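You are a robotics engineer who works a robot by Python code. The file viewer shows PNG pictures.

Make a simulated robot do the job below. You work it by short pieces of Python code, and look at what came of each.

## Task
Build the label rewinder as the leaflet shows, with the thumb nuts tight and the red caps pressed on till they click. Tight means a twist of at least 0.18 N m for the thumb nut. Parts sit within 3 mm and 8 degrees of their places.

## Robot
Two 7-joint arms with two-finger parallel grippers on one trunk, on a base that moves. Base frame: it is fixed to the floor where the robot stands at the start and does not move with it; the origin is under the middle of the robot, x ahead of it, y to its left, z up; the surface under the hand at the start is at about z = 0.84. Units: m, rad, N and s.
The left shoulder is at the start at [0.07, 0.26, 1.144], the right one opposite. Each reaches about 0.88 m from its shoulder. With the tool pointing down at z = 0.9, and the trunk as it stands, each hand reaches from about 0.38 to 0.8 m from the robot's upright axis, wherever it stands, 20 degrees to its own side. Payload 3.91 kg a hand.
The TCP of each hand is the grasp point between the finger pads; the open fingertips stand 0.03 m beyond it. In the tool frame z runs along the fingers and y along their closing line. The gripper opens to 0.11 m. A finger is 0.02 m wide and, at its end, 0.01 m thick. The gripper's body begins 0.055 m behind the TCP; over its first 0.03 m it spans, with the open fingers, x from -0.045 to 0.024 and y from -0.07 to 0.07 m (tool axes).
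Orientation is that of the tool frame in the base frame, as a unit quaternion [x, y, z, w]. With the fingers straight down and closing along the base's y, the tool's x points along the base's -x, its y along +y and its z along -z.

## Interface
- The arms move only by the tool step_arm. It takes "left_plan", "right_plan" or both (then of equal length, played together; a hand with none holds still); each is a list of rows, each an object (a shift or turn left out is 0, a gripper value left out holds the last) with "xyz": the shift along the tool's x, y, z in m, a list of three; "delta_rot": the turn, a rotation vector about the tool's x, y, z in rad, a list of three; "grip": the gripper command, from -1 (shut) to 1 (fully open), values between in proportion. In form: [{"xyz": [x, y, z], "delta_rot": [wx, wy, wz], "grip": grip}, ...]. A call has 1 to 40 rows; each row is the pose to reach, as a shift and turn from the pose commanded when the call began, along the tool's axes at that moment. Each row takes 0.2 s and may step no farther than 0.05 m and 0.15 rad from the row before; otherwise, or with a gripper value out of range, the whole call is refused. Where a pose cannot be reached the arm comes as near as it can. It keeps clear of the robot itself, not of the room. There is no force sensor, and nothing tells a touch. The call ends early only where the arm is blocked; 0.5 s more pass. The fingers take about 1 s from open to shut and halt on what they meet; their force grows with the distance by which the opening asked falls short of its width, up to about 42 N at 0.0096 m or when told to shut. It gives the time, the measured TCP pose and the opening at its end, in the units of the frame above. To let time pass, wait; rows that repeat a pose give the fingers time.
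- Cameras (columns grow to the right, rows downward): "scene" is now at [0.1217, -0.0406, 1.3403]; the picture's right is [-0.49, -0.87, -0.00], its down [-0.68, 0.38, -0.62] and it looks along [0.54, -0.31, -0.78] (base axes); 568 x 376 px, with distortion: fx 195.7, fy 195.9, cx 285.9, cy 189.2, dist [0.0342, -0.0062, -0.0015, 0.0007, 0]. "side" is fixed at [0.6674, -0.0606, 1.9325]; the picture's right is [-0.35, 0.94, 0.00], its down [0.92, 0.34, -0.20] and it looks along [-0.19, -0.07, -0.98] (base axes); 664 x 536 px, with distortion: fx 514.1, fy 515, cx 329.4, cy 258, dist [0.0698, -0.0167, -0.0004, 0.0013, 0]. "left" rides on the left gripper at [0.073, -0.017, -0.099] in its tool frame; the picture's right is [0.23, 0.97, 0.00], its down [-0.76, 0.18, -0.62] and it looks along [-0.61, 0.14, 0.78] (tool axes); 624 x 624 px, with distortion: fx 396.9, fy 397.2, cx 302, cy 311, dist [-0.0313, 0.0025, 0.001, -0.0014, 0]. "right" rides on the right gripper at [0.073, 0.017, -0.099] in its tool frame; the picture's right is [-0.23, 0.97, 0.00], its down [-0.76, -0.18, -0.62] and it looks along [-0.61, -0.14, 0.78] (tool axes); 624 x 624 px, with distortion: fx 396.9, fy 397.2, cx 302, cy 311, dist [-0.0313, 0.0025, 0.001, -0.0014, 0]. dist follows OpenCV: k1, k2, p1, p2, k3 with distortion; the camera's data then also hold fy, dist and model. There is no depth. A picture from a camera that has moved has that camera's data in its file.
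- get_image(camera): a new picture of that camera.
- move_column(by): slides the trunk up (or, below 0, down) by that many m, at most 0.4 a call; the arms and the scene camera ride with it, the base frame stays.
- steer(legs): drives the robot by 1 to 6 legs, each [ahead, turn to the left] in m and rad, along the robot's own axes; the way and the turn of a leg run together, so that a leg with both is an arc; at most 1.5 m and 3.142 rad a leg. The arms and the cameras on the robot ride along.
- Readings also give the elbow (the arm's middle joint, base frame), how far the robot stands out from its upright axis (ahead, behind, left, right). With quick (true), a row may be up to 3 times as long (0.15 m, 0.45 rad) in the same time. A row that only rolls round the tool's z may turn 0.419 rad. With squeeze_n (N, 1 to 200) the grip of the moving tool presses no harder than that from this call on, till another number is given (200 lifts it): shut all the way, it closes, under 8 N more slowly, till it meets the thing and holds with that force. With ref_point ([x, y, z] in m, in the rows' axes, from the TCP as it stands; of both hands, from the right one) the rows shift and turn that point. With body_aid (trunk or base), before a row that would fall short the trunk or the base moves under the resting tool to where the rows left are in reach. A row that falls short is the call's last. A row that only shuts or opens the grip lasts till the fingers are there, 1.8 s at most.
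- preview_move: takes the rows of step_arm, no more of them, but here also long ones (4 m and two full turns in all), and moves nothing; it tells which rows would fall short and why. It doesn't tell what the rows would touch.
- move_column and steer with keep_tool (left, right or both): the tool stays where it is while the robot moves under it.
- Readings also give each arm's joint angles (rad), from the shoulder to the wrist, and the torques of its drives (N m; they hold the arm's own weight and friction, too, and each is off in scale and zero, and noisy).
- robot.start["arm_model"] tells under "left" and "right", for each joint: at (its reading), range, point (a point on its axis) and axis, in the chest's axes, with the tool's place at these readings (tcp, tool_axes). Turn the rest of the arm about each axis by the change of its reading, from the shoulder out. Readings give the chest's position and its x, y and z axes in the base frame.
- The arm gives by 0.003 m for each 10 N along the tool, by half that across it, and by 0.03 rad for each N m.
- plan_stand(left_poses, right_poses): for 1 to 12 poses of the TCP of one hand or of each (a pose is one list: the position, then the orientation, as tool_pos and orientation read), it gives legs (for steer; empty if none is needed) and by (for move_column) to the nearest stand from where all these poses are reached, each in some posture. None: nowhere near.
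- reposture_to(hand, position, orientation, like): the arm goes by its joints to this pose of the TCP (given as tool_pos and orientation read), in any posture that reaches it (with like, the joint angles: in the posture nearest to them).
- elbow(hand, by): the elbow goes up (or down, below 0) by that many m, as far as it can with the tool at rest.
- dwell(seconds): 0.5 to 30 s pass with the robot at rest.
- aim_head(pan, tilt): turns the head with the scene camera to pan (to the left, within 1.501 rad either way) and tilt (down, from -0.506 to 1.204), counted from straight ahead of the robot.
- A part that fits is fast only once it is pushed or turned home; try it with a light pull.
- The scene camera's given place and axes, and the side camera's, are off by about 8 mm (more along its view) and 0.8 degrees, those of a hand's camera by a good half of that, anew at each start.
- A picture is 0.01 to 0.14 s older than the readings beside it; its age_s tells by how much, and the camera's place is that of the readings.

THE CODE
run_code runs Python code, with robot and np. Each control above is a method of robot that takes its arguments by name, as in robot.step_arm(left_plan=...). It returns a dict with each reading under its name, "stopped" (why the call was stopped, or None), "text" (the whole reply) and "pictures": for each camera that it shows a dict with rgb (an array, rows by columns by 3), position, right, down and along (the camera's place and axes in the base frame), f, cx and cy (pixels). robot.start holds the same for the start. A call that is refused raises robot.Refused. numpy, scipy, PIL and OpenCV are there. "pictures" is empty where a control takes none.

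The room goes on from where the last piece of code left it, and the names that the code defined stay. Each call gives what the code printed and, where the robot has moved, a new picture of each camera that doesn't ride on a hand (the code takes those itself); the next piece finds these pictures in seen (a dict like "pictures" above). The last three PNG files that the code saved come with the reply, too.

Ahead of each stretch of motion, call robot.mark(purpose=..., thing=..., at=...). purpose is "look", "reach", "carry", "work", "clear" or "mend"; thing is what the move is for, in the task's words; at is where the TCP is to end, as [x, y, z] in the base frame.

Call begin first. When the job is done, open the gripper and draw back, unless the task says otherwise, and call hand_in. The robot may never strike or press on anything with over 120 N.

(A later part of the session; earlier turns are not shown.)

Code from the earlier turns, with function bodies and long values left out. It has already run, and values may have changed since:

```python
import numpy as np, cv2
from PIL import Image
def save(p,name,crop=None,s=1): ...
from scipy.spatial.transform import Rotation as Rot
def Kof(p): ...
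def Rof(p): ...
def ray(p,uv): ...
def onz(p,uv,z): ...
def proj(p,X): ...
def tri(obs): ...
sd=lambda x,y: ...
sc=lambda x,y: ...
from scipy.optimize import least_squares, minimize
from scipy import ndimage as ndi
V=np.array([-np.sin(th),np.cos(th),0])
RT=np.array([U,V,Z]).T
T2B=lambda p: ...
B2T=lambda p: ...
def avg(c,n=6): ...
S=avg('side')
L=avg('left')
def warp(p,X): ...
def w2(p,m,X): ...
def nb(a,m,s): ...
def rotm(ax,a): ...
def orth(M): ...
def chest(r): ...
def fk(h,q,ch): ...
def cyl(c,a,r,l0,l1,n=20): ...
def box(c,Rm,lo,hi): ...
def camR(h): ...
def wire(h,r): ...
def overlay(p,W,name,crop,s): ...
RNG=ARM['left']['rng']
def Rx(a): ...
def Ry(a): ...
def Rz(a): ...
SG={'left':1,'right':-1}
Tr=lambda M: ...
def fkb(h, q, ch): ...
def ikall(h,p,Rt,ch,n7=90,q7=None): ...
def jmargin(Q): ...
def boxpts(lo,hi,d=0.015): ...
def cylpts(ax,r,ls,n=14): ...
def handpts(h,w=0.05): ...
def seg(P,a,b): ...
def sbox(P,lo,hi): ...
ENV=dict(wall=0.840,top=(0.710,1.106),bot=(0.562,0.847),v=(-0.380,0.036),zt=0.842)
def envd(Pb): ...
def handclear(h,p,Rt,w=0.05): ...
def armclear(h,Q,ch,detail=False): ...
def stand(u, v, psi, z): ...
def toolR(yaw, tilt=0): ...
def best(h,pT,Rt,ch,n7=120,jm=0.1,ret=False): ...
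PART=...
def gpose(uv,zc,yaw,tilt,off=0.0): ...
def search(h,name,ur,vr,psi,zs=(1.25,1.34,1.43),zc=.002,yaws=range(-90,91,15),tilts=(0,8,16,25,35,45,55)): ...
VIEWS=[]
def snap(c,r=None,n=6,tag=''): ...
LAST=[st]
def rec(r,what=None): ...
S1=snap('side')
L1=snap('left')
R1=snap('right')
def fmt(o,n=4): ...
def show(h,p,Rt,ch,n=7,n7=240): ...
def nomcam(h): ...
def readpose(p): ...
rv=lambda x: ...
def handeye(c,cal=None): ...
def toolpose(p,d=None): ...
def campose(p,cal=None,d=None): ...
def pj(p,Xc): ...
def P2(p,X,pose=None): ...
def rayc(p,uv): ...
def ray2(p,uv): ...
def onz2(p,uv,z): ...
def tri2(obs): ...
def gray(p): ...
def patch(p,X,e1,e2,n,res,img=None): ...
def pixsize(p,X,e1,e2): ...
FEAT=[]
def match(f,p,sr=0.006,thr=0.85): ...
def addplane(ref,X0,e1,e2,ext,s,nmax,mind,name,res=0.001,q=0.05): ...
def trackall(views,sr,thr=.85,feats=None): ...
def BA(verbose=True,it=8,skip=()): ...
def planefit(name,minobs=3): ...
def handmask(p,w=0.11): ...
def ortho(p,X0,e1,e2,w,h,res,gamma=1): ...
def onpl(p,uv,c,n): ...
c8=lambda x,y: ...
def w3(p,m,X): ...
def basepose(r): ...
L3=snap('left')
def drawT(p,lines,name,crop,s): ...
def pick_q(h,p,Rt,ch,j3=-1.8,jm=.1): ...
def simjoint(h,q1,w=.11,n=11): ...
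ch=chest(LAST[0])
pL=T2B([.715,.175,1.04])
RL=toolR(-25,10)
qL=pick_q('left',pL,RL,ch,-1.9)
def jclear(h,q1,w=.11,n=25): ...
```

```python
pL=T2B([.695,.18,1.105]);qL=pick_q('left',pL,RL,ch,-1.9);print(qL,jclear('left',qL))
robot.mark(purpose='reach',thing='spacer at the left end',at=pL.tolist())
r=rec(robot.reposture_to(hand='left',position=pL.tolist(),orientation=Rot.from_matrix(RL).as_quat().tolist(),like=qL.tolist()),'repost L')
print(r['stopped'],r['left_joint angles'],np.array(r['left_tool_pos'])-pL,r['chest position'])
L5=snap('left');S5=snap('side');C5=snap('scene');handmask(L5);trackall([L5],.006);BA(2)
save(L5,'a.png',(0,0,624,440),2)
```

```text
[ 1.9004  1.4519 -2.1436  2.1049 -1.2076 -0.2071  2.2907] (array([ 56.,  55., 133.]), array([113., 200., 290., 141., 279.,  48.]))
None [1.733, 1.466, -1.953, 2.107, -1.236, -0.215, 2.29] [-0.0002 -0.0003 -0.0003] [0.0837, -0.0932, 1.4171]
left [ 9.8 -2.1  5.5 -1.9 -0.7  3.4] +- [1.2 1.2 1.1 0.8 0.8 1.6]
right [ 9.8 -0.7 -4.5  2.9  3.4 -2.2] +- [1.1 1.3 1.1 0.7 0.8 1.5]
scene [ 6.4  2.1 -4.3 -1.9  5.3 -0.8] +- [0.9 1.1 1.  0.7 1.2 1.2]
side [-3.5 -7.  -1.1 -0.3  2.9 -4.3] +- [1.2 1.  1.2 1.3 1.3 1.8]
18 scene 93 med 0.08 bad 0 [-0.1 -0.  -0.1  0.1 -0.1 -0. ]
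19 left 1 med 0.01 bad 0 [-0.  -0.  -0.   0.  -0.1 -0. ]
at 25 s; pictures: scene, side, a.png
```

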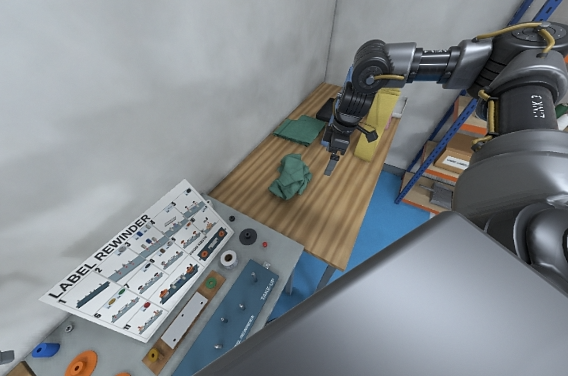

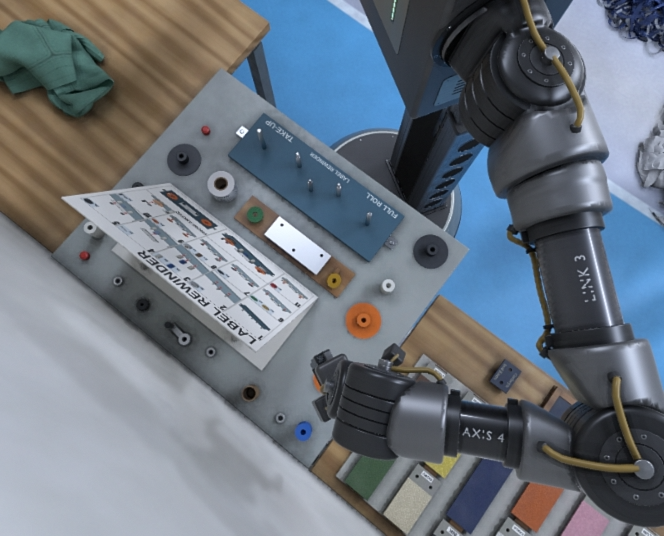

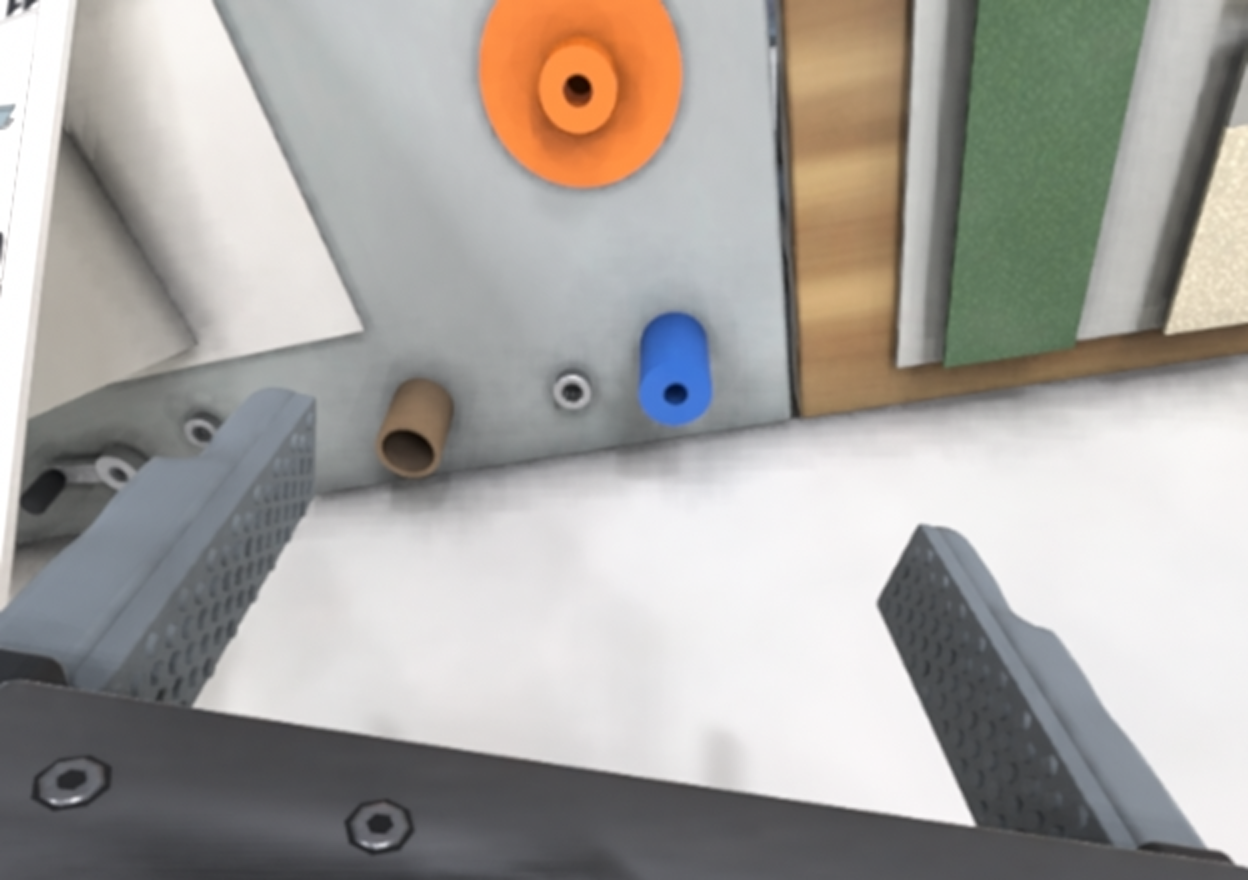

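```python
CLIB=r'''
def circ(c,r,t,n=None):
    if n is None:e1,e2=np.array([1.,0,0]),np.array([0,1.,0])
    else:
        n=np.array(n)/np.linalg.norm(n);e1=np.cross([0,1.,0],n);e1/=np.linalg.norm(e1);e2=np.cross(n,e1)
    return np.array(c)+r*(np.cos(t)[:,None]*e1+np.sin(t)[:,None]*e2)
def edges(p,uv,nr,sr,sign=0,minstr=3.):
    s=np.arange(-sr-1.5,sr+1.51,.25);G=(uv[:,None,:]+s[None,:,None]*nr[:,None,:]).astype(np.float32)
    tn=np.stack([-nr[:,1],nr[:,0]],1).astype(np.float32)[:,None,:];im=p['rgbf'].astype(np.float32)
    pr=np.mean([cv2.remap(im,(G+k*tn)[...,0],(G+k*tn)[...,1],cv2.INTER_CUBIC,borderMode=cv2.BORDER_REPLICATE) for k in (-.6,0,.6)],0)
    d=ndi.gaussian_filter1d(pr,2.0,axis=1,order=1)*4
    m=np.linalg.norm(d,axis=-1)/1.73 if sign==0 else np.maximum(sign*d.mean(-1),0)
    pk=(m[:,1:-1]>=m[:,:-2])&(m[:,1:-1]>m[:,2:])&(np.abs(s[1:-1])<=sr)
    sc_=np.where(pk,m[:,1:-1]*np.exp(-.5*(s[1:-1]/(sr*.8))**2),0);j=sc_.argmax(1)+1;i=np.arange(len(uv))
    a,b,c=m[i,j-1],m[i,j],m[i,j+1];off=s[j]+.25*np.clip(.5*(a-c)/(a-2*b+c-1e-9),-1,1)
    H,W=im.shape[:2];ok=(sc_.max(1)>0)&(b>minstr)&(uv[:,0]>2)&(uv[:,1]>2)&(uv[:,0]<W-3)&(uv[:,1]<H-3)
    if 'mask' in p: ok&=cv2.remap(p['mask'],uv[None,:,0].astype(np.float32),uv[None,:,1].astype(np.float32),cv2.INTER_NEAREST)[0]>.5
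    return uv+off[:,None]*nr,ok,b
def fitmodel(views,x0,curves,srs=(4,2.5,1.5,1.2),prior=None,poses=None,verbose=True):
    # curves(x,campos)->list of (points Nx3, sign); sign of brightness step going to the curve's right/outward
    x=np.array(x0,float);x0=x.copy();poses=[campose(p) for p in views] if poses is None else poses
    for sr in srs:
        D=[];xs=x.copy()
        for p,po in zip(views,poses):
            for k,(Pn,Po,sg) in enumerate(curves(x,po[1],xs)):
                uv=P2(p,Pn,po);tn=np.gradient(uv,axis=0);nr=np.stack([tn[:,1],-tn[:,0]],1);nr/=np.linalg.norm(nr,axis=1)[:,None]+1e-12
                nr*=np.sign(((P2(p,Po,po)-uv)*nr).sum(1))[:,None]
                e,ok,b=edges(p,uv,nr,sr,sg);ds=np.minimum(np.linalg.norm(tn,axis=1)/1.5,1)
                D.append((e,nr,ok*np.sqrt(np.minimum(b/15,1)*ds)))
        def res(x):
            o=[];k=0
            for p,po in zip(views,poses):
                for Pn,Po,sg in curves(x,po[1],xs):
                    e,nr,w=D[k];k+=1;o.append(((P2(p,Pn,po)-e)*nr).sum(1)*w)
            o=np.concatenate(o);o=np.sign(o)*.3*np.sqrt(np.log1p((o/.3)**2))
            return np.concatenate([o,.3*(x-x0)/(np.array(prior) if prior is not None else .02)])
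        s=least_squares(res,x,x_scale=.001);x=s.x
    if verbose:
        w=np.concatenate([d[2] for d in D]);r=s.fun[:len(w)][w>0]
        print('   n',(w>0).sum(),'/',len(w),'rms %.2f'%r.std(),'sd',(np.sqrt(np.diag(np.linalg.inv(s.jac.T@s.jac)))*.3*1000).round(2))
    return x
TT=np.linspace(0,2*np.pi,48,endpoint=False)
def ring(c,r,sg=0,t=TT,n=None): return circ(c,r,t,n),circ(c,r*1.1,t,n),sg
def neararc(c,cam,w=1.2,n=20):
    a=np.arctan2(cam[1]-c[1],cam[0]-c[0]);return np.linspace(a-w,a+w,n)
def sides(c,r,z0,z1,cam,sg=0,n=10):
    d=cam[:2]-c[:2];a=np.arctan2(d[1],d[0]);b=np.arccos(min(.99,r/np.linalg.norm(d)));o=[]
    for s in (1,-1):
        e=np.array([np.cos(a+s*b),np.sin(a+s*b),0]);Pn=np.array([[c[0],c[1],z] for z in np.linspace(z0,z1,n)])+r*e;o.append((Pn,Pn+.001*e,sg))
    return o
def tubecurves(x,cam,xs):
    # x: cx,cy,ztop,R,rhole,zbot
    c=x[:3];cb=np.array([x[0],x[1],x[5]])
    return [ring(c,x[3]),ring(c,x[4],1),ring(cb,x[3],0,neararc(xs,cam))]
def showfit(views,cv_,x,name=None,half=None,size=360,poses=None):
    o=[]
    for k,p in enumerate(views):
        po=campose(p) if poses is None else poses[k];uvs=[P2(p,c[0],po) for c in cv_(x,po[1],x)];al=np.vstack(uvs);c=(al.min(0)+al.max(0))/2;hf=half or max(10,np.ptp(al,axis=0).max()*.75);s=size/2/hf
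        M=np.array([[s,0,size/2-s*c[0]],[0,s,size/2-s*c[1]]]);im=cv2.warpAffine(p['rgbf'].astype(np.float32),M,(size,size),flags=cv2.INTER_CUBIC)
        im=np.ascontiguousarray((255*(np.clip(im,0,255)/255)**.8).astype(np.uint8))
        for uv in uvs:
            for q in uv@M[:,:2].T+M[:,2]:cv2.circle(im,tuple((q*16).round().astype(int)),14,(255,0,0),-1,cv2.LINE_AA,4)
        o.append(im)
    o=np.hstack(o)
    if name:Image.fromarray(o).save(name)
    return o
'''
exec(CLIB)
h2=lambda x,y:((x+.5)/2-.5,(y+.5)/2-.5)
for uv in [(200,345),(120,380),(30,415),(65,128)]: print('rib',B2T(onpl(L5,h2(*uv),T2B([0,-.047,0]),V)))
print('stand corner',B2T(tri2([(L5,h2(362,330)),(S,sd(667,929))])[0]),'table corner',B2T(tri2([(L5,h2(790,420)),(S,sd(812,1222))])[0]))
ims=[];TUBE={}
for n,uv,us,R_,rh,H in [('sp3',(572,392),(721,1074),.009,.005,.006),('blue',(675,393),(789,1117),.016,.005,.045),('core',(408,451),(627,1003),.015,.013,.04)]:
    X,e=tri2([(L5,h2(*uv)),(S,sd(*us))]);print(n,B2T(X),e)
    x=fitmodel([L5,S],[*X,R_,rh,.835],tubecurves,prior=[.005]*5+[.003]);TUBE[n]=x;print(B2T(x[:3]),x[3:])
    ims.append(showfit([L5,S],tubecurves,x,size=300))
Image.fromarray(np.vstack([np.hstack(ims[:2]),np.hstack([ims[2],ims[2]*0])])).save('a.png')
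def wire2(h,r):
    F=fkb(h,r[h+'_joint angles'],chest(r));F={k:v[0] if k!='S' else v for k,v in F.items()};W=[]
    W+=box(F['P'],F['Rt'],[-.024,-.053,-.105],[.024,.053,-.055])+box(F['P'],F['Rt'],[-.045,-.02,-.105],[-.02,.02,-.055])
    Rc,tc=camR(h);W+=box(F['P']+F['Rt']@tc,F['Rt']@orth(Rc),[-.015,-.015,-.028],[.015,.015,.002])
    W+=cyl(F['W6'],F['R6'][:,1],.038,-.04,.04)+cyl(F['W5'],F['R5'][:,0],.039,-.048,.048)+box(F['E'],F['R4'],[-.076,-.043,-.20],[.022,.043,-.02])
    return W
drawT(S5,wire2('left',LAST[0]),'b.png',(300,320,600,500),4.5)
drawT(C5,wire2('right',LAST[0]),'c.png',(300,20,480,190),6);
```

```text
rib [ 0.7544 -0.047   0.8374]
rib [ 0.7364 -0.047   0.8985]
rib [ 0.7202 -0.047   0.9485]
rib [ 0.6567 -0.047   0.8376]
stand corner [0.7586 0.0374 0.8444] table corner [0.8426 0.2307 0.8482]
sp3 [0.8084 0.1266 0.8465] [1.0, 1.0]
   n 222 / 232 rms 0.20 sd [0.19 0.15 0.4  0.06 0.07 0.44]
[0.809  0.1272 0.8462] [0.0091 0.005  0.8392]
blue [0.7968 0.1784 0.8815] [0.5, 0.5]
   n 218 / 232 rms 0.21 sd [0.17 0.09 0.32 0.06 0.06 0.41]
[0.7963 0.1789 0.8832] [0.0158 0.005  0.8401]
core [0.8075 0.049  0.8765] [0.2, 0.2]
   n 216 / 232 rms 0.24 sd [0.12 0.17 0.27 0.05 0.05 0.38]
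[0.8066 0.0496 0.878 ] [0.0122 0.0122 0.8326]
at 25 s; pictures: a.png, b.png, c.png
```

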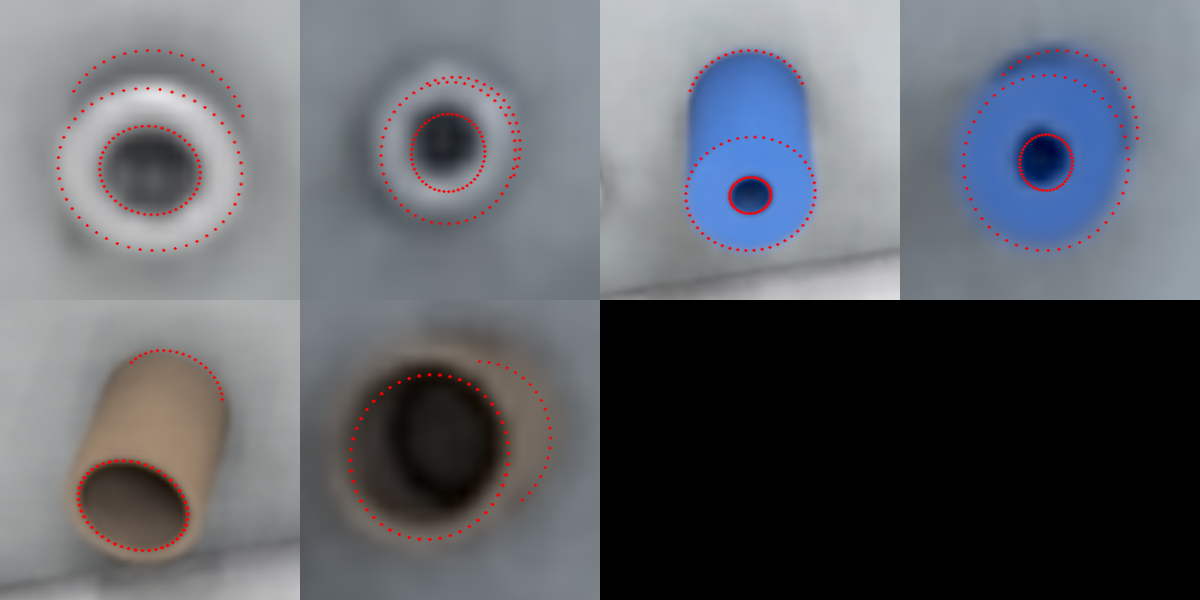

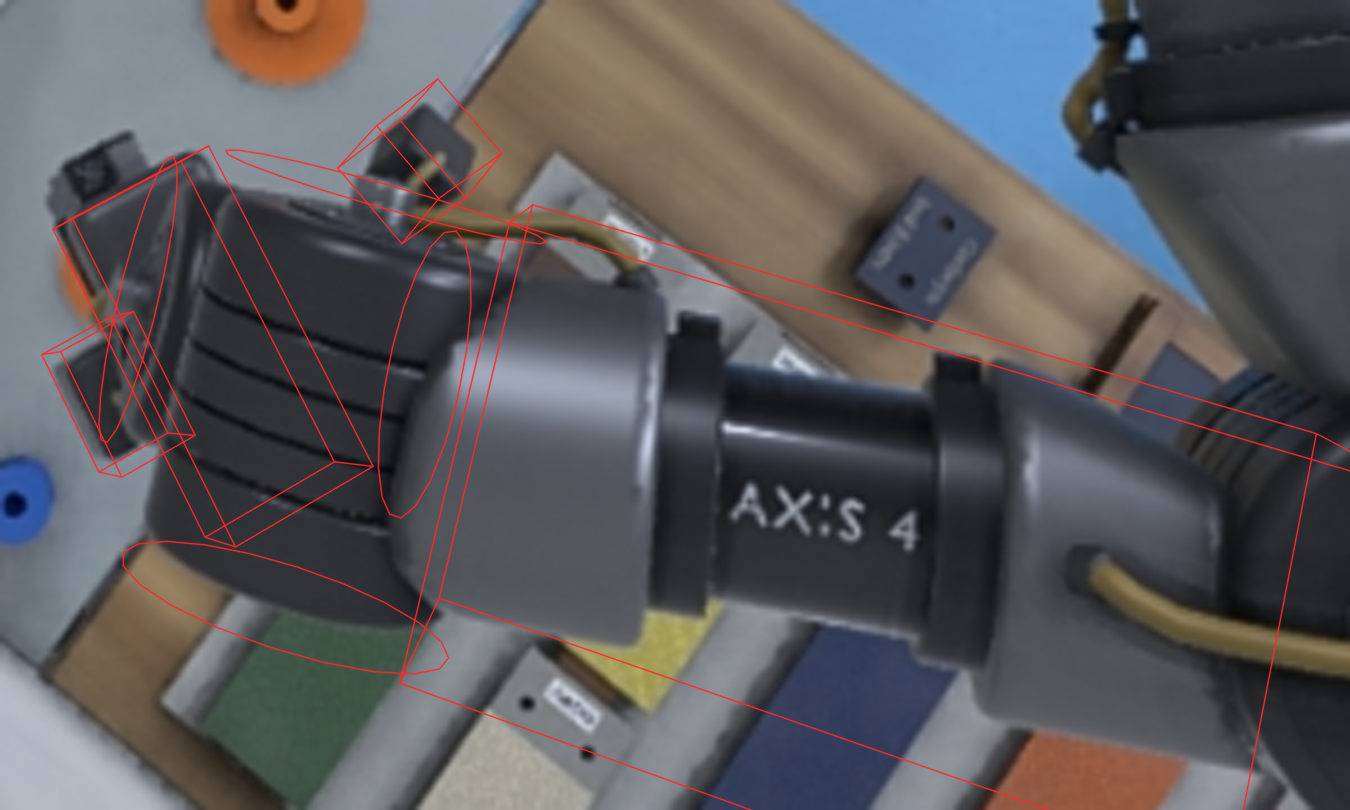

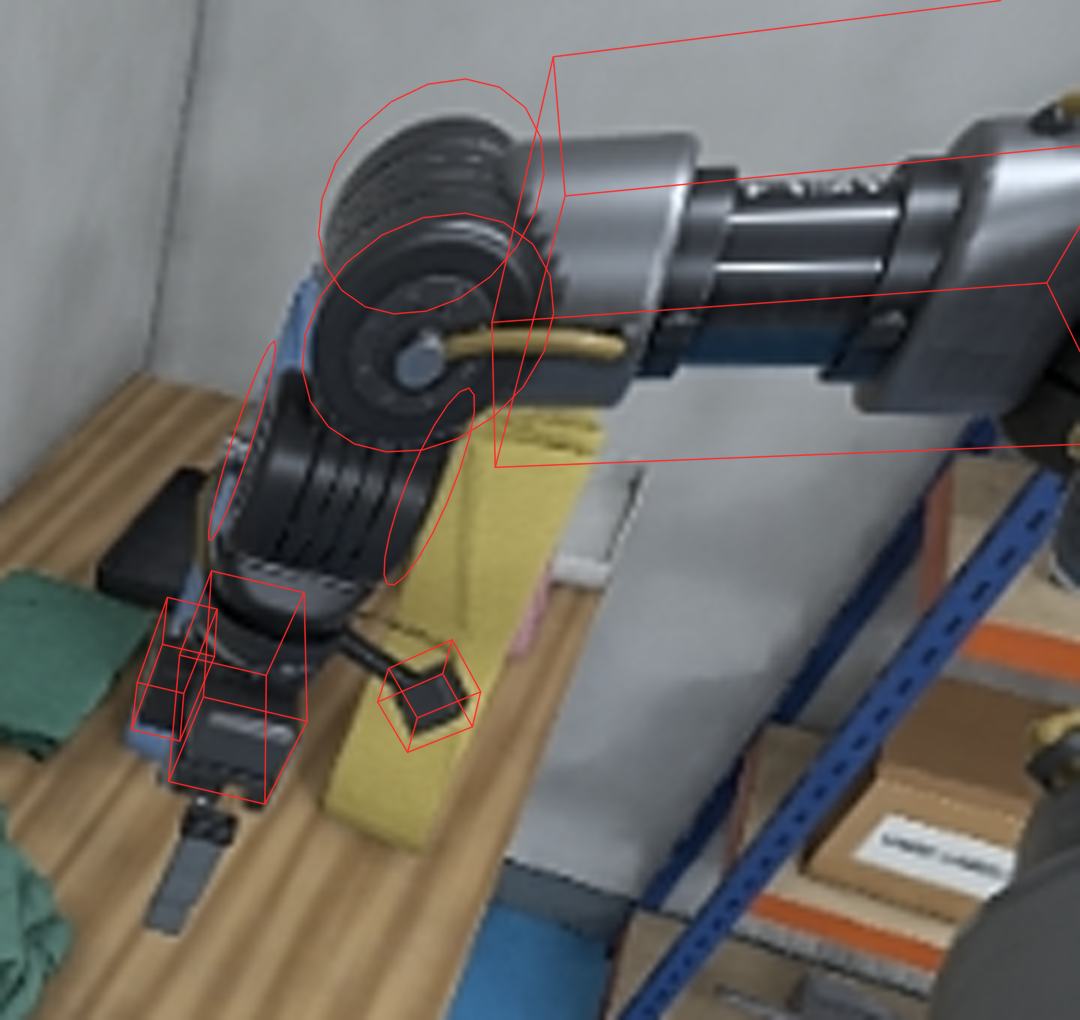

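```python
MLIB=r'''
from scipy.interpolate import PchipInterpolator
def handpts(h,w=0.05):
    Rc,tc=camR(h);Rc=orth(Rc)
    o=[boxpts([-.0235,-.0525,-.103],[.0235,.0525,-.055],.02),boxpts([-.045,-.017,-.10],[-.02,.017,-.055],.025),cylpts(2,.036,[-.12,-.14,-.16]),
       tc+boxpts([-.0125,-.0125,-.023],[.0125,.0125,.002],.03)@Rc.T,np.array([[.05,tc[1]*.6,-.135],[.068,tc[1]*.8,-.125]])]
    f=np.vstack([boxpts([-.01,w/2,-.055],[.01,w/2+.017,.006],.016),boxpts([-.01,w/2,.015],[.01,w/2+.01,.03],.016)])
    return np.vstack(o),np.vstack([f,f*[1,-1,1]])
HP={}
P6=np.vstack([cylpts(1,.035,[-.036,0,.036],18),[[0,.046,0],[0,-.046,0]]]);P5=np.vstack([cylpts(0,.036,[-.042,0,.042],18),[[.05,0,0],[-.05,0,0]]])
_t=np.linspace(0,2*np.pi,16,endpoint=False);_c=np.sign(np.cos(_t))*np.abs(np.cos(_t))**.6;_s=np.sign(np.sin(_t))*np.abs(np.sin(_t))**.6
P4=np.vstack([np.stack([cx+a*_c,b*_s,np.full(16,z)],1) for z,cx,a,b in [(-.21,-.031,.038,.035),(-.195,-.031,.039,.036),(-.175,-.031,.039,.036),(-.15,-.03,.034,.032),(-.12,-.028,.034,.032),(-.09,-.028,.04,.038),(-.05,-.02,.042,.042)]])
def envd(Pb):
    P=Pb@RT;t=np.array(ENV['top']);b=np.array(ENV['bot']);Ln=np.linalg.norm(t-b);e=(t-b)/Ln
    du=P[...,0]-b[0];dz=P[...,2]-b[1]
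    Q=np.stack([du*e[0]+dz*e[1],P[...,1],du*e[1]-dz*e[0]],-1)
    dl=sbox(Q,[0,ENV['v'][0],0],[Ln,ENV['v'][1],.004])
    dp=np.maximum((P[...,0]-.755)*.956+(P[...,2]-.837)*.294,-Q[...,2]);dv=np.minimum(np.abs(P[...,1]+.047),np.abs(P[...,1]+.300))-.003
    ds=np.hypot(np.maximum(dp,0),np.maximum(dv,0))+np.minimum(np.maximum(dp,dv),0)
    return np.stack([ENV['wall']-P[...,0],dl,ds],-1)
def obstd(Pb,skip=()):
    P=Pb@RT;o={}
    for n,(u,v,r,z) in OBST.items():
        if n in skip:continue
        a=np.hypot(P[...,0]-u,P[...,1]-v)-r;b=P[...,2]-z
        o[n]=(np.hypot(np.maximum(a,0),np.maximum(b,0))+np.minimum(np.maximum(a,b),0)).min()
    return o
def jac(h,q,ch):
    F=fkb(h,np.vstack([q,q+1e-6*np.eye(7)]),ch);dR=F['Rt'][1:]@F['Rt'][0].T
    return F['P'][0],F['Rt'][0],np.vstack([(F['P'][1:]-F['P'][0]).T,np.array([dR[:,2,1],dR[:,0,2],dR[:,1,0]])])/1e-6
IKW=np.ones(7)
def simik(h,q,poses,ch,sub=3):
    q=np.array(q,float);out=[];p0,R0_,_=jac(h,q,ch);off=None
    for p,Rt in poses:
        for k in range(12):
            pc,Rc,J=jac(h,q,ch);e=np.r_[p-pc,Rot.from_matrix(Rt@Rc.T).as_rotvec()];n=max(np.linalg.norm(e[:3])/.012,np.linalg.norm(e[3:])/.05,1)
            if np.abs(e).max()<1e-4:break
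            w=IKW.copy()
            for a in range(3):
                dq=w*(J.T@np.linalg.solve((J*w)@J.T+1e-5*np.eye(6),e/n));bad=((q+dq>RNG[:,1]-.02)&(dq>0))|((q+dq<RNG[:,0]+.02)&(dq<0))
                if not bad.any():break
                w[bad]=0
            q=q+dq
        out.append(np.r_[q,np.linalg.norm(e[:3])+.1*np.linalg.norm(e[3:])])
    return np.array(out)
def meas(h,r=None):
    r=LAST[0] if r is None else r;return np.array(r[h+'_tool_pos']),Rot.from_quat(r[h+'_orientation']).as_matrix()
def path(start,wps,v=.03,w=.11,nmin=2,ease=True,blend=.35):
    # rounded polyline through poses; returns row poses
    Ps=np.array([start[0]]+[x[0] for x in wps]);Rs=[start[1]]+[x[1] for x in wps]
    D=[]
    for i in range(len(wps)):
        rvv=Rot.from_matrix(Rs[i].T@Rs[i+1]).as_rotvec();vi=wps[i][2] if len(wps[i])>2 else v
        D.append((rvv,max(np.linalg.norm(Ps[i+1]-Ps[i])/vi,np.linalg.norm(rvv)/w,1e-6)))
    s=np.r_[0,np.cumsum([d[1] for d in D])]
    def at(x):
        i=min(max(np.searchsorted(s,x)-1,0),len(D)-1);f=np.clip((x-s[i])/(s[i+1]-s[i]),0,1)
        return Ps[i]+f*(Ps[i+1]-Ps[i]),Rs[i]@Rot.from_rotvec(f*D[i][0]).as_matrix()
    n=max(nmin,int(np.ceil(s[-1]+(2 if ease and s[-1]>2 else 0))));sp=np.ones(n)
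    if ease and n>=5:sp[:2]=[.4,.8];sp[-2:]=[.7,.3]
    xs=np.cumsum(sp)/sp.sum()*s[-1];out=[]
    for x in xs:
        b=min(blend*2,x,s[-1]-x);L_=[at(x+k*b) for k in (-1,0,1)]
        out.append((np.mean([l[0] for l in L_],0),orth(np.mean([l[1] for l in L_],0))))
    return out
def rows(start,poses,grip=None):
    o=[]
    for i,(p,Rt) in enumerate(poses):
        d=dict(xyz=(start[1].T@(p-start[0])).round(6).tolist(),delta_rot=Rot.from_matrix(start[1].T@Rt).as_rotvec().round(6).tolist())
        g=grip[i] if isinstance(grip,(list,np.ndarray)) else grip
        if g is not None:d['grip']=float(g)
        o.append(d)
    return o
gw=lambda w:float(np.clip(2*w/.11-1,-1,1))
def check(h,poses,w=.04,skip=(),ch=None,q=None,every=0):
    ch=chest(LAST[0]) if ch is None else ch;q=LAST[0][h+'_joint angles'] if q is None else q
    Qs=simik(h,q,poses,ch);Q=Qs[:,:7];A=armclear(h,Q,ch,True)
    if (h,w) not in HP:HP[h,w]=np.vstack(handpts(h,w))
    Pw=np.array([p+HP[h,w]@Rt.T for p,Rt in poses]);Hc=envd(Pw).min(1);ob=obstd(Pw,skip);k=sorted(ob,key=ob.get)[:2]
    print(h,len(poses),'rows; ikerr %.1f jm %.2f(j%d)'%(Qs[:,7].max()*1000,jmargin(Q).min(),1+np.minimum(Q-RNG[:,0],RNG[:,1]-Q).min(0).argmin()),'hand',(Hc.min(0)*1000).round(),'arm',(A.min(0)*1000).round(),{n:round(ob[n]*1000) for n in k},'low %.4f'%Pw[...,2].min(),'q',Q[-1].round(2))
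    if every:
        for i in list(range(0,len(poses)-1,every))+[len(poses)-1]:print('   ',B2T(poses[i][0]).round(3),Q[i].round(2),(Hc[i]*1000).round(),(A[i,:3]*1000).round())
    return Q
def run(plans,grips={},**kw):
    n=max(len(v) for v in plans.values());a={}
    for h,ps in plans.items():
        g=grips.get(h)
        if isinstance(g,(list,np.ndarray)):g=list(g)+[g[-1]]*(n-len(g))
        a[h+'_plan']=rows(CMD[h],list(ps)+[ps[-1]]*(n-len(ps)),g)
    q0={h:LAST[0][h+'_joint angles'] for h in plans}
    r=rec(robot.step_arm(**a,**kw),('step',{h:(CMD[h],plans[h],q0[h]) for h in plans}))
    for h in plans:
        CMD[h]=plans[h][-1]
        if r['stopped']:CMD[h]=meas(h)
        p,Rt=meas(h);print(h,'at',B2T(p),'err',(B2T(p-plans[h][-1][0])*1000).round(1),(Rot.from_matrix(plans[h][-1][1].T@Rt).as_rotvec()*1000).round(),'w',r[h+'_width'],'q',np.round(r[h+'_joint angles'],2),'cz',r['chest position'][2])
    if r['stopped']:print('STOPPED',r['text'][r['text'].find('head pan'):])
    return r
def preview(h,poses):
    r=robot.preview_move(**{h+'_plan':rows(CMD[h],poses)});print(r['text'][:600]);return r
def look(h,w=None,ba=True):
    p=snap(h);handmask(p,LAST[0][h+'_width'] if w is None else w)
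    if ba:trackall([p],.004);BA(False,it=6);print('view',p['id'],'feats',p['n'],(p.get('d',np.zeros(6))*1000).round(1))
    return p
'''
exec(MLIB)
OBST={}
for n,r_,z in [('sp1',.009,.846),('sp2',.009,.846),('sp3',.009,.846),('nut1',.014,.85),('crank',.012,.85),('core',.015,.879),('blue',.016,.883),('w2',.013,.885),('red2',.009,.855)]: OBST[n]=(*PART[n],r_,z)
OBST['crankh']=(*B2T(onz2(S,sd(386,796),.875))[:2],.007,.877)
for n,uv,z,r_ in [('or1',(875,953),.86,.038),('or2',(970,781),.86,.038),('w1',(1045,677),.885,.013),('d1',(1178,568),.865,.036),('d2',(428,292),.865,.036),('roll',(541,371),.878,.028),('nut2',(292,378),.85,.014),('red1',(497,210),.855,.009),
   ('pinL',(989,462),.93,.005),('pinR',(657,212),.94,.005),('pinA',(774,287),.915,.005),('pinB',(810,365),.91,.005),('pinC',(897,375),.915,.005)]:
    PART[n]=tuple(B2T(onz2(S,sd(*uv),z))[:2]);OBST[n]=(*PART[n],r_,z);print(n,np.round(PART[n],4),end='; ')
print()
CMD={'left':(pL,RL),'right':meas('right')}
ENV['zt']=.837
g=gpose((.809,.127),.002,-20,14);hov=(g[0]+T2B([-.012,0,.065]),g[1])
ps=path(CMD['left'],[hov]);check('left',ps,.032,every=3);preview('left',ps)
ps2=path(hov,[g],v=.015);check('left',ps+ps2,.032,skip=['sp3']);
```

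```text
or1 [0.6818 0.1593]; or2 [0.55   0.1405]; w1 [0.4643 0.1385]; d1 [0.3405 0.1661]; d2 [ 0.5094 -0.3899]; roll [ 0.5069 -0.2806]; nut2 [ 0.6191 -0.4316]; red1 [ 0.4271 -0.3968]; pinL [0.3779 0.0215]; pinR [ 0.3785 -0.2664]; pinA [ 0.3646 -0.1764]; pinB [ 0.3928 -0.1222]; pinC [ 0.3629 -0.0685]; 
left 9 rows; ikerr 0.0 jm 0.27(j5) hand [ 25.  64. 138.] arm [ 52.  64. 156. 148. 109. 216.] {'blue': 23, 'core': 45} low 0.9040 q [ 1.32  1.07 -2.07  1.51 -0.64 -0.22  2.18]
    [0.7   0.177 1.096] [ 1.71  1.45 -1.97  2.08 -1.2  -0.23  2.28] [114. 106. 175.] [127. 195. 224.]
    [0.739 0.157 1.03 ] [ 1.55  1.3  -2.04  1.87 -0.94 -0.27  2.22] [ 77.  69. 156.] [ 92. 129. 181.]
    [0.78  0.136 0.959] [ 1.37  1.13 -2.07  1.61 -0.71 -0.25  2.18] [ 38.  68. 143.] [ 61.  74. 160.]
    [0.793 0.128 0.936] [ 1.32  1.07 -2.07  1.51 -0.64 -0.22  2.18] [ 25.  73. 138.] [ 52.  64. 156.]
every row is in reach
left 16 rows; ikerr 0.0 jm 0.27(j5) hand [ 13.  64. 135.] arm [ 42.  63. 153. 144.  44. 205.] {'blue': 1, 'core': 29} low 0.8390 q [ 1.17  0.95 -2.08  1.27 -0.5  -0.14  2.14]
at 25 s; pictures: scene, side
```

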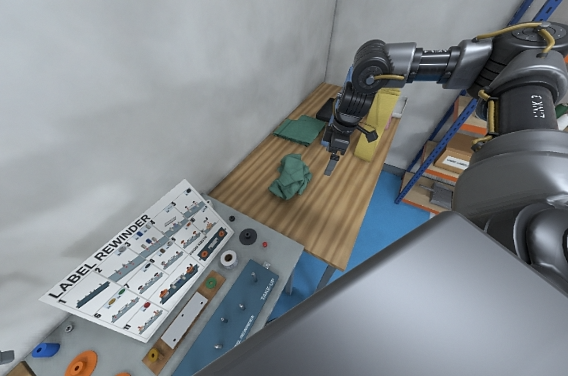

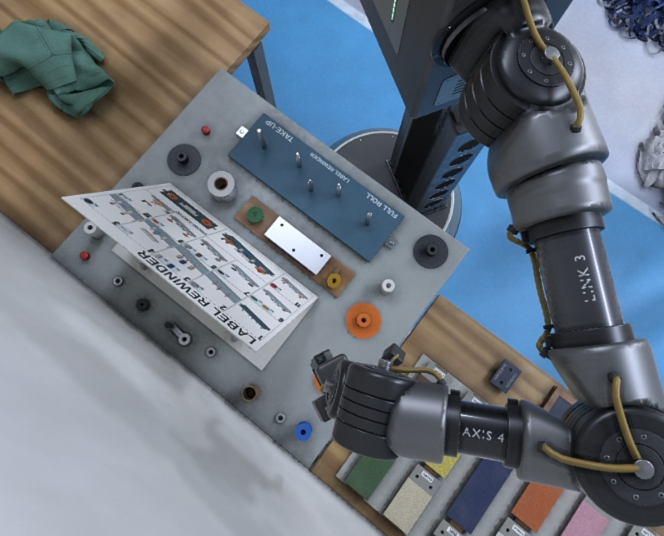

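```python
def scan(h,name,uv,w,yaws,tilts,zc=.002,off=0.,ch=None,top=6):
    o=[]
    if (h,w) not in HP:HP[h,w]=np.vstack(handpts(h,w))
    for y in yaws:
        for t in tilts:
            p,Rt=gpose(uv,zc,y,t,off);Pw=p+HP[h,w]@Rt.T;e=envd(Pw).min(0);ob=obstd(Pw,[name]);k=min(ob,key=ob.get)
            o.append((round(min(e.min(),ob[k])*1000,1),y,t,(e*1000).round().tolist(),k,round(ob[k]*1000)))
    o.sort(reverse=True)
    for x in o[:top]:print(x)
scan('left','sp3',(.809,.127),.03,range(-60,1,5),(8,10,12,14,16))
g=gpose((.809,.127),.002,-40,15);hov=(g[0]+T2B([-.012,0,.06]),g[1])
ps=path(CMD['left'],[hov]);check('left',ps,.03)
robot.mark(purpose='reach',thing='spacer at the left end',at=g[0].tolist())
r=run({'left':ps},{'left':gw(.03)})
L6=look('left');save(L6,'a.png',(100,0,524,400),2.5)
```

```text
(np.float64(8.4), -35, 14, [9.0, 107.0, 136.0], 'blue', 8)
(np.float64(8.0), -40, 16, [8.0, 111.0, 138.0], 'blue', 10)
(np.float64(7.6), -35, 16, [11.0, 107.0, 137.0], 'blue', 8)
(np.float64(7.4), -30, 10, [8.0, 104.0, 135.0], 'blue', 7)
(np.float64(7.2), -35, 12, [7.0, 107.0, 136.0], 'blue', 9)
(np.float64(6.6), -30, 12, [10.0, 104.0, 136.0], 'blue', 7)
left 9 rows; ikerr 0.0 jm 0.27(j5) hand [ 19.  68. 140.] arm [ 48.  82. 174. 152. 101. 218.] {'blue': 22, 'core': 45} low 0.8990 q [ 1.31  1.09 -2.09  1.47 -0.55 -0.11  1.79]
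left at [0.7937 0.1298 0.9303] err [-0.1  0.1 -0.3] [ 2. -2.  0.] w 0.03 q [ 1.3   1.09 -2.09  1.47 -0.55 -0.11  1.79] cz 1.4168
view 22 feats 0 [0. 0. 0. 0. 0. 0.]
at 28 s; pictures: scene, side, a.png
```

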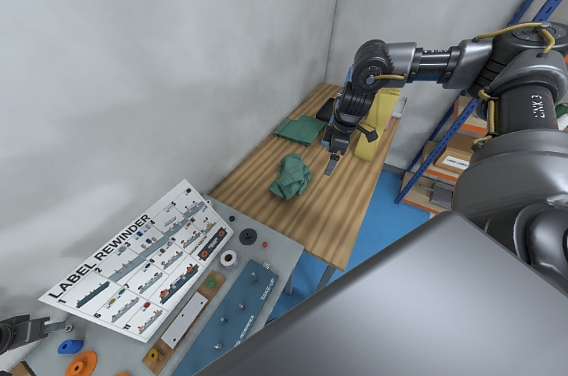

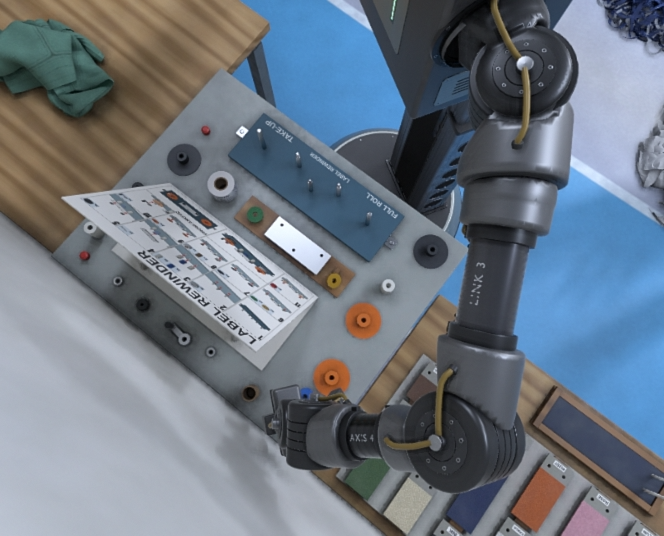

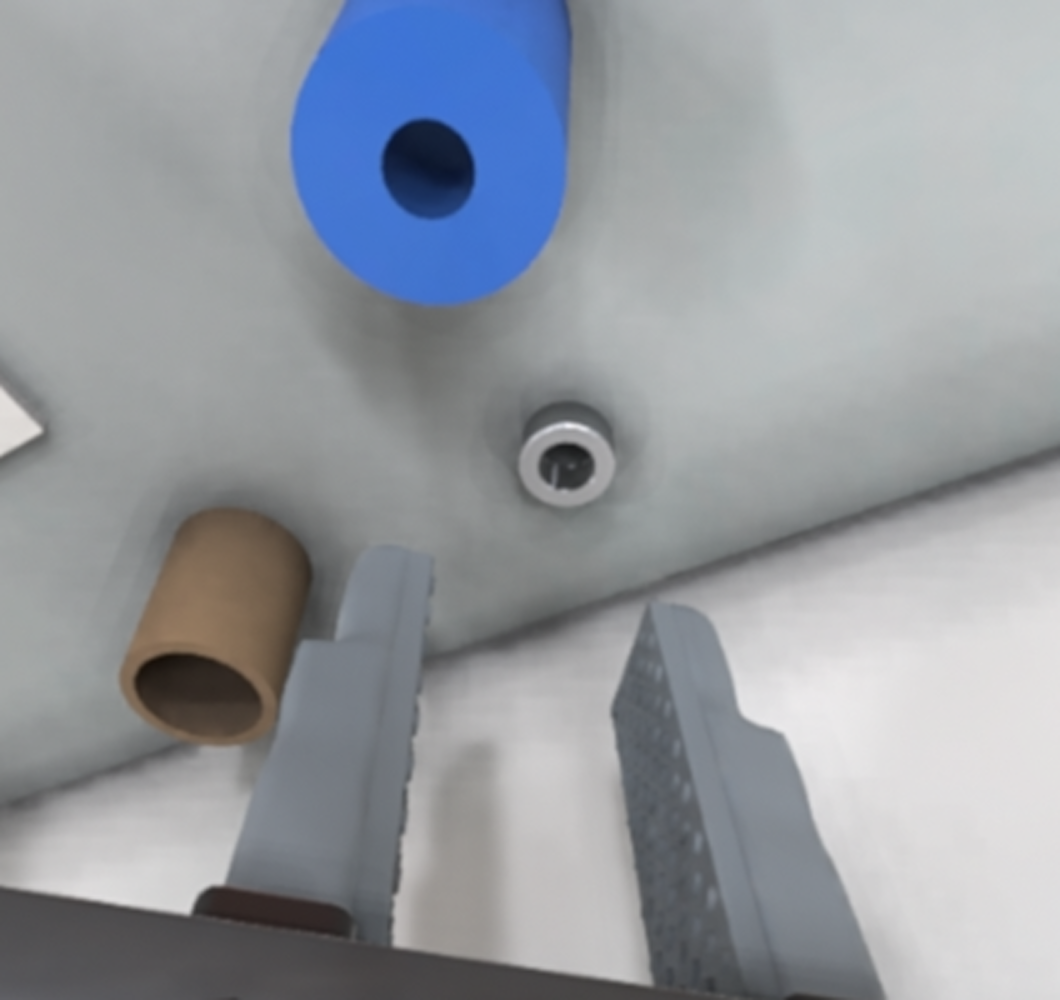

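```python
CF={}
def circobs(p,X,rings,srs=(5,2.5,1.5,1.2),verbose=False):
    # centre pixel of concentric rings at the height of X
    f=lambda x,cam,xs:[ring(np.array([x[0],x[1],X[2]]),x[2+i],sg) for i,(r_,sg) in enumerate(rings)]
    x=fitmodel([p],[X[0],X[1]]+[r_ for r_,_ in rings],f,srs=srs,prior=[.01,.01]+[.0005]*len(rings),verbose=verbose)
    return P2(p,[x[0],x[1],X[2]]),x,f
def cfeat(name,X,rings,views,srs=(5,2.5,1.5,1.2),guess={}):
    if name not in CF: CF[name]=dict(X=np.array(X,float),obs={},name=name,ref=-1,rings=rings);FEAT.append(CF[name])
    f=CF[name];ims=[]
    for p in views:
        X0=onz2(p,guess[p['id']],f['X'][2]) if p['id'] in guess else f['X']
        uv,x,fn=circobs(p,X0,rings,srs if p['cam'] in SG else (1.5,1.2));f['obs'][p['id']]=uv;ims.append(showfit([p],fn,x,size=200));print(name,p['id'],B2T([x[0],x[1],f['X'][2]]),x[2:],end=' | ')
    print();return np.hstack(ims)
def sheet(ims,name='a.png',W=1400):
    rows_=[[]]
    for im in ims:
        if sum(i.shape[1] for i in rows_[-1])+im.shape[1]>W:rows_.append([])
        rows_[-1].append(im)
    o=[]
    for r_ in rows_:
        H=max(i.shape[0] for i in r_);a=np.hstack([np.pad(i,((0,H-i.shape[0]),(0,0),(0,0))) for i in r_]);o.append(np.pad(a,((0,0),(0,W-a.shape[1]),(0,0))))
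    Image.fromarray(np.vstack(o)).save(name)
k=lambda x,y:(100+(x+.5)/2.5-.5,(y+.5)/2.5-.5)
ims=[cfeat('sp3',TUBE['sp3'][:3],[(.009,-1),(.005,1)],[L5,L6,S1],guess={L6['id']:k(566,466)}),
 cfeat('blue',TUBE['blue'][:3],[(.005,1)],[L5,L6,S1],guess={L6['id']:k(428,168)}),
 cfeat('core',TUBE['core'][:3],[(.0122,1)],[L5,L6],guess={L6['id']:k(197,694)})]
X=tri2([(L,(255,309)),(L1,(268,219)),(S,sd(970,781))])[0];ims.append(cfeat('or2',X,[(.005,1)],[L,L1,L3,R1,S1],srs=(2,1.5,1.2)))
X=tri2([(L5,h2(578,89)),(L1,(246,277)),(S,sd(875,953))])[0];ims.append(cfeat('or1',X,[(.005,1)],[L5,L1,L3,R1,S1],srs=(2,1.5,1.2)))
BA(3)
for n in CF:print(n,B2T(CF[n]['X']),[np.round(P2(VIEWS[v],CF[n]['X'])-uv,2).tolist() for v,uv in CF[n]['obs'].items()])
sheet(ims)
def fingerlines(p,w):
    Rt,t=toolpose(p);return [t+np.array([[.01,s*w/2,-.03],[.01,s*w/2,.03],[-.01,s*w/2,.03],[-.01,s*w/2,-.03]])@Rt.T for s in (1,-1)]
a=drawT(L6,fingerlines(L6,.03),None,(220,200,420,330),6);b_=drawT(L5,fingerlines(L5,.11),None,(100,170,520,350),3)
sheet([a,b_],'b.png',1260)
```

```text
sp3 19 [0.809  0.1273 0.8462] [0.009 0.005] | sp3 22 [0.81   0.1269 0.8462] [0.0089 0.0052] | sp3 4 [0.8079 0.1256 0.8462] [0.0091 0.0046] | 
blue 19 [0.7964 0.1791 0.8832] [0.005] | blue 22 [0.7445 0.141  0.8832] [0.0053] | blue 4 [0.7961 0.1777 0.8832] [0.0048] | 
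core 19 [0.8066 0.0497 0.878 ] [0.0122] | core 22 [0.8072 0.0498 0.878 ] [0.0122] | 
or2 2 [0.5488 0.141  0.8508] [0.0048] | or2 6 [0.5482 0.1408 0.8508] [0.0045] | or2 12 [0.5483 0.1413 0.8508] [0.0047] | or2 7 [0.548  0.1413 0.8508] [0.0047] | or2 4 [0.5483 0.1405 0.8508] [0.0047] | 
or1 19 [0.684  0.1605 0.8529] [0.0052] | or1 6 [0.6814 0.1597 0.8529] [0.0043] | or1 12 [0.6812 0.1592 0.8529] [0.0045] | or1 7 [0.6817 0.159  0.8529] [0.0047] | or1 4 [0.6817 0.1591 0.8529] [0.0047] | 
left [ 8.3 -1.8  6.2 -1.7 -1.7  1.4] +- [1.  1.1 1.  0.7 0.7 1.5]
right [ 8.7 -0.8 -4.2  3.   2.4 -4.3] +- [1.  1.2 1.1 0.7 0.7 1.4]
scene [ 6.6  1.7 -3.5 -1.5  3.5 -2.5] +- [0.9 1.  0.9 0.7 1.2 1.2]
side [-4.6 -7.1 -0.8 -0.9  2.1 -7.6] +- [1.1 1.  1.2 1.2 1.2 1.6]
18 scene 93 med 0.08 bad 0 [-0.1 -0.  -0.1  0.1 -0.1 -0.1]
19 left 5 med 0.10 bad 0 [-0.2  0.1 -0.3 -0.3 -0.3 -0.1]
22 left 3 med 0.08 bad 1 [-0.   0.1  0.  -0.5 -0.  -0.2]
sp3 [0.8099 0.1258 0.8461] [[0.01, 0.15], [-0.05, -0.06], [0.08, 0.13]]
blue [0.7981 0.1778 0.8814] [[-0.0, -0.0], [175.3, 99.18], [-0.0, -0.0]]
core [0.807  0.0478 0.8783] [[-0.01, -0.03], [0.01, 0.01]]
or2 [0.5492 0.1407 0.8535] [[0.0, -0.08], [-0.02, 0.14], [-0.01, 0.03], [-0.01, 0.05], [0.16, -0.12]]
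or1 [0.6834 0.1595 0.854 ] [[-0.01, -0.17], [-0.17, -0.0], [-0.05, 0.23], [0.02, 0.1], [0.05, 0.24]]
at 28 s; pictures: a.png, b.png
```

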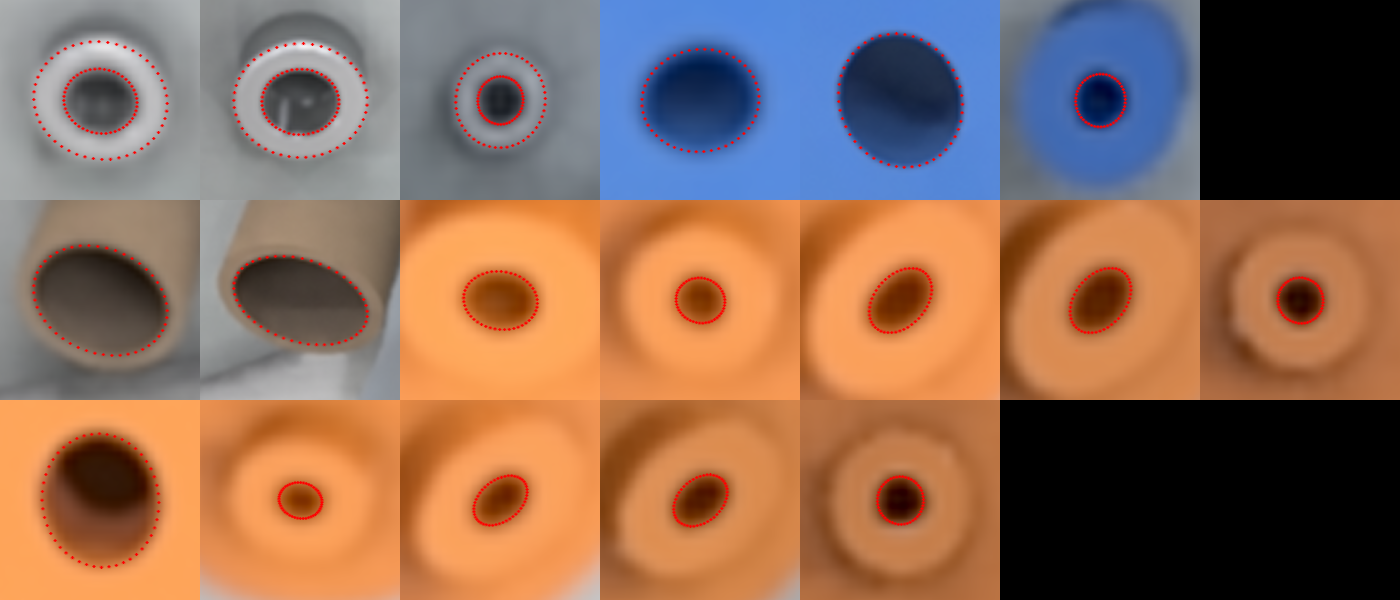

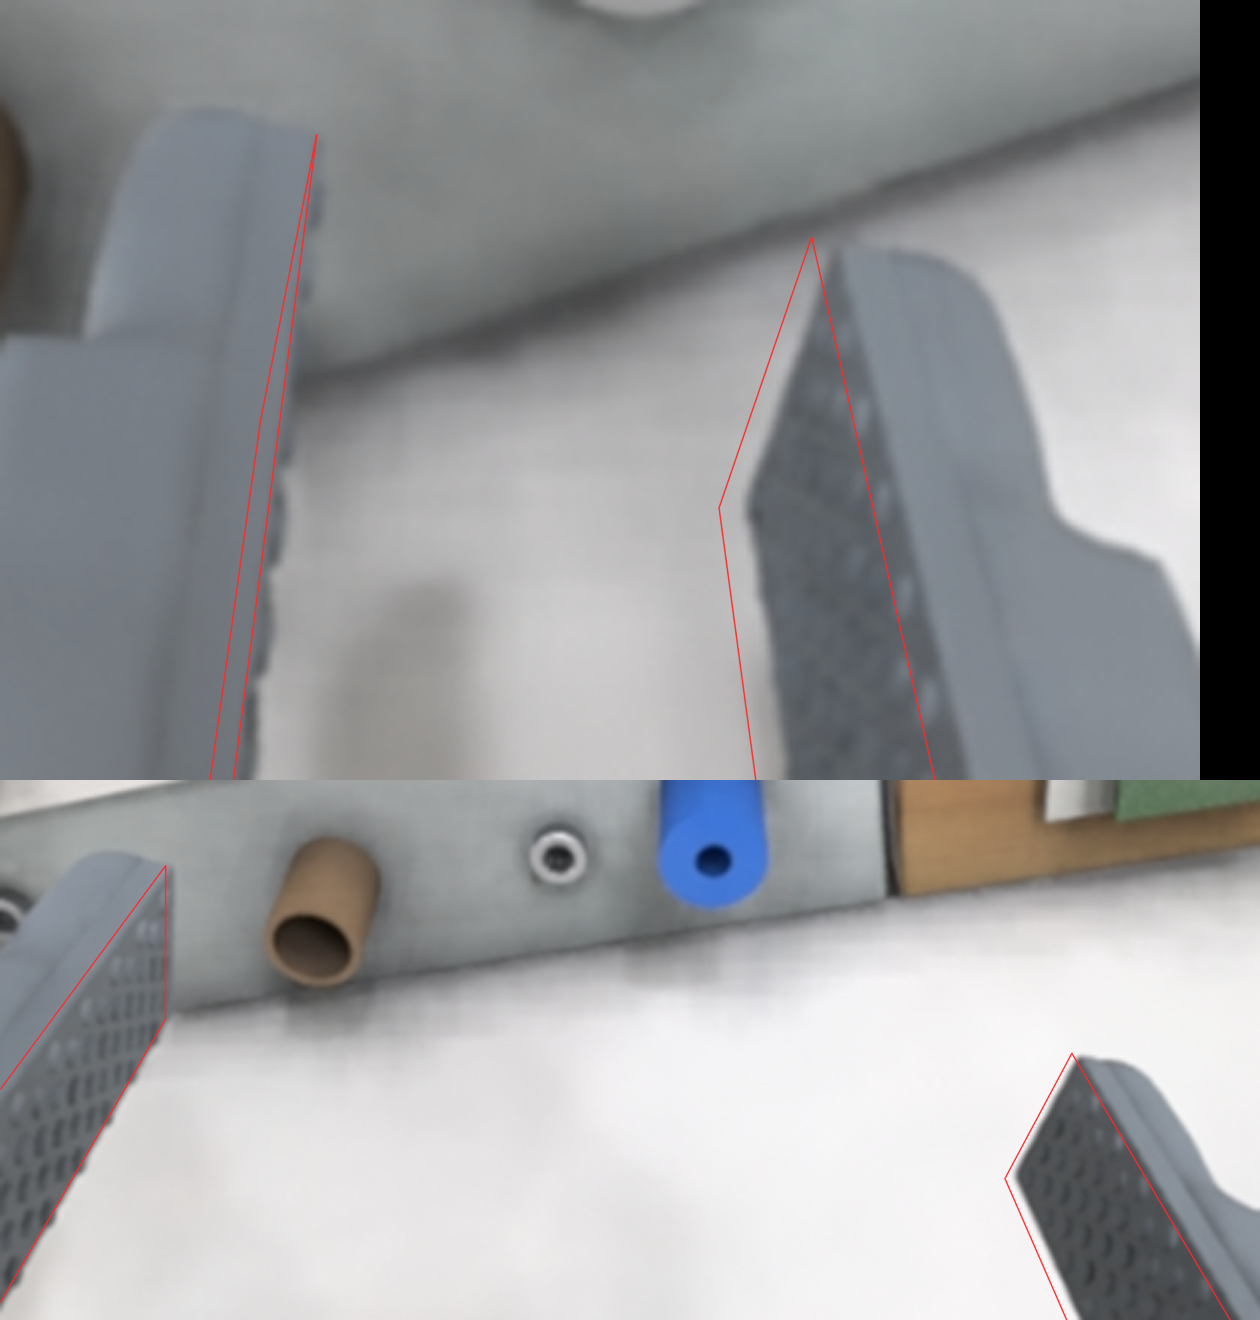

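```python
S6=snap('side');C6=snap('scene')
z_=lambda p,c,s:cv2.resize(p['rgb'][c[1]:c[3],c[0]:c[2]],None,fx=s,fy=s,interpolation=cv2.INTER_CUBIC)
d=np.clip(np.abs(S6['rgbf']-S1['rgbf'])*3,0,255).astype(np.uint8)
sheet([z_(C5,(0,290,140,376),5),z_(C6,(0,290,140,376),5),z_(S6,(220,340,380,470),4),cv2.resize(d[60:480,40:480],None,fx=1.5,fy=1.5)])
CF['blue']['dead']=True;CF['blue']['obs'].pop(L6['id'])
print(B2T(tri2([(L6,k(428,168)),(C6,(75,343))])[0]))
```

```text
[0.75   0.1324 0.8505]
at 28 s; pictures: a.png
```

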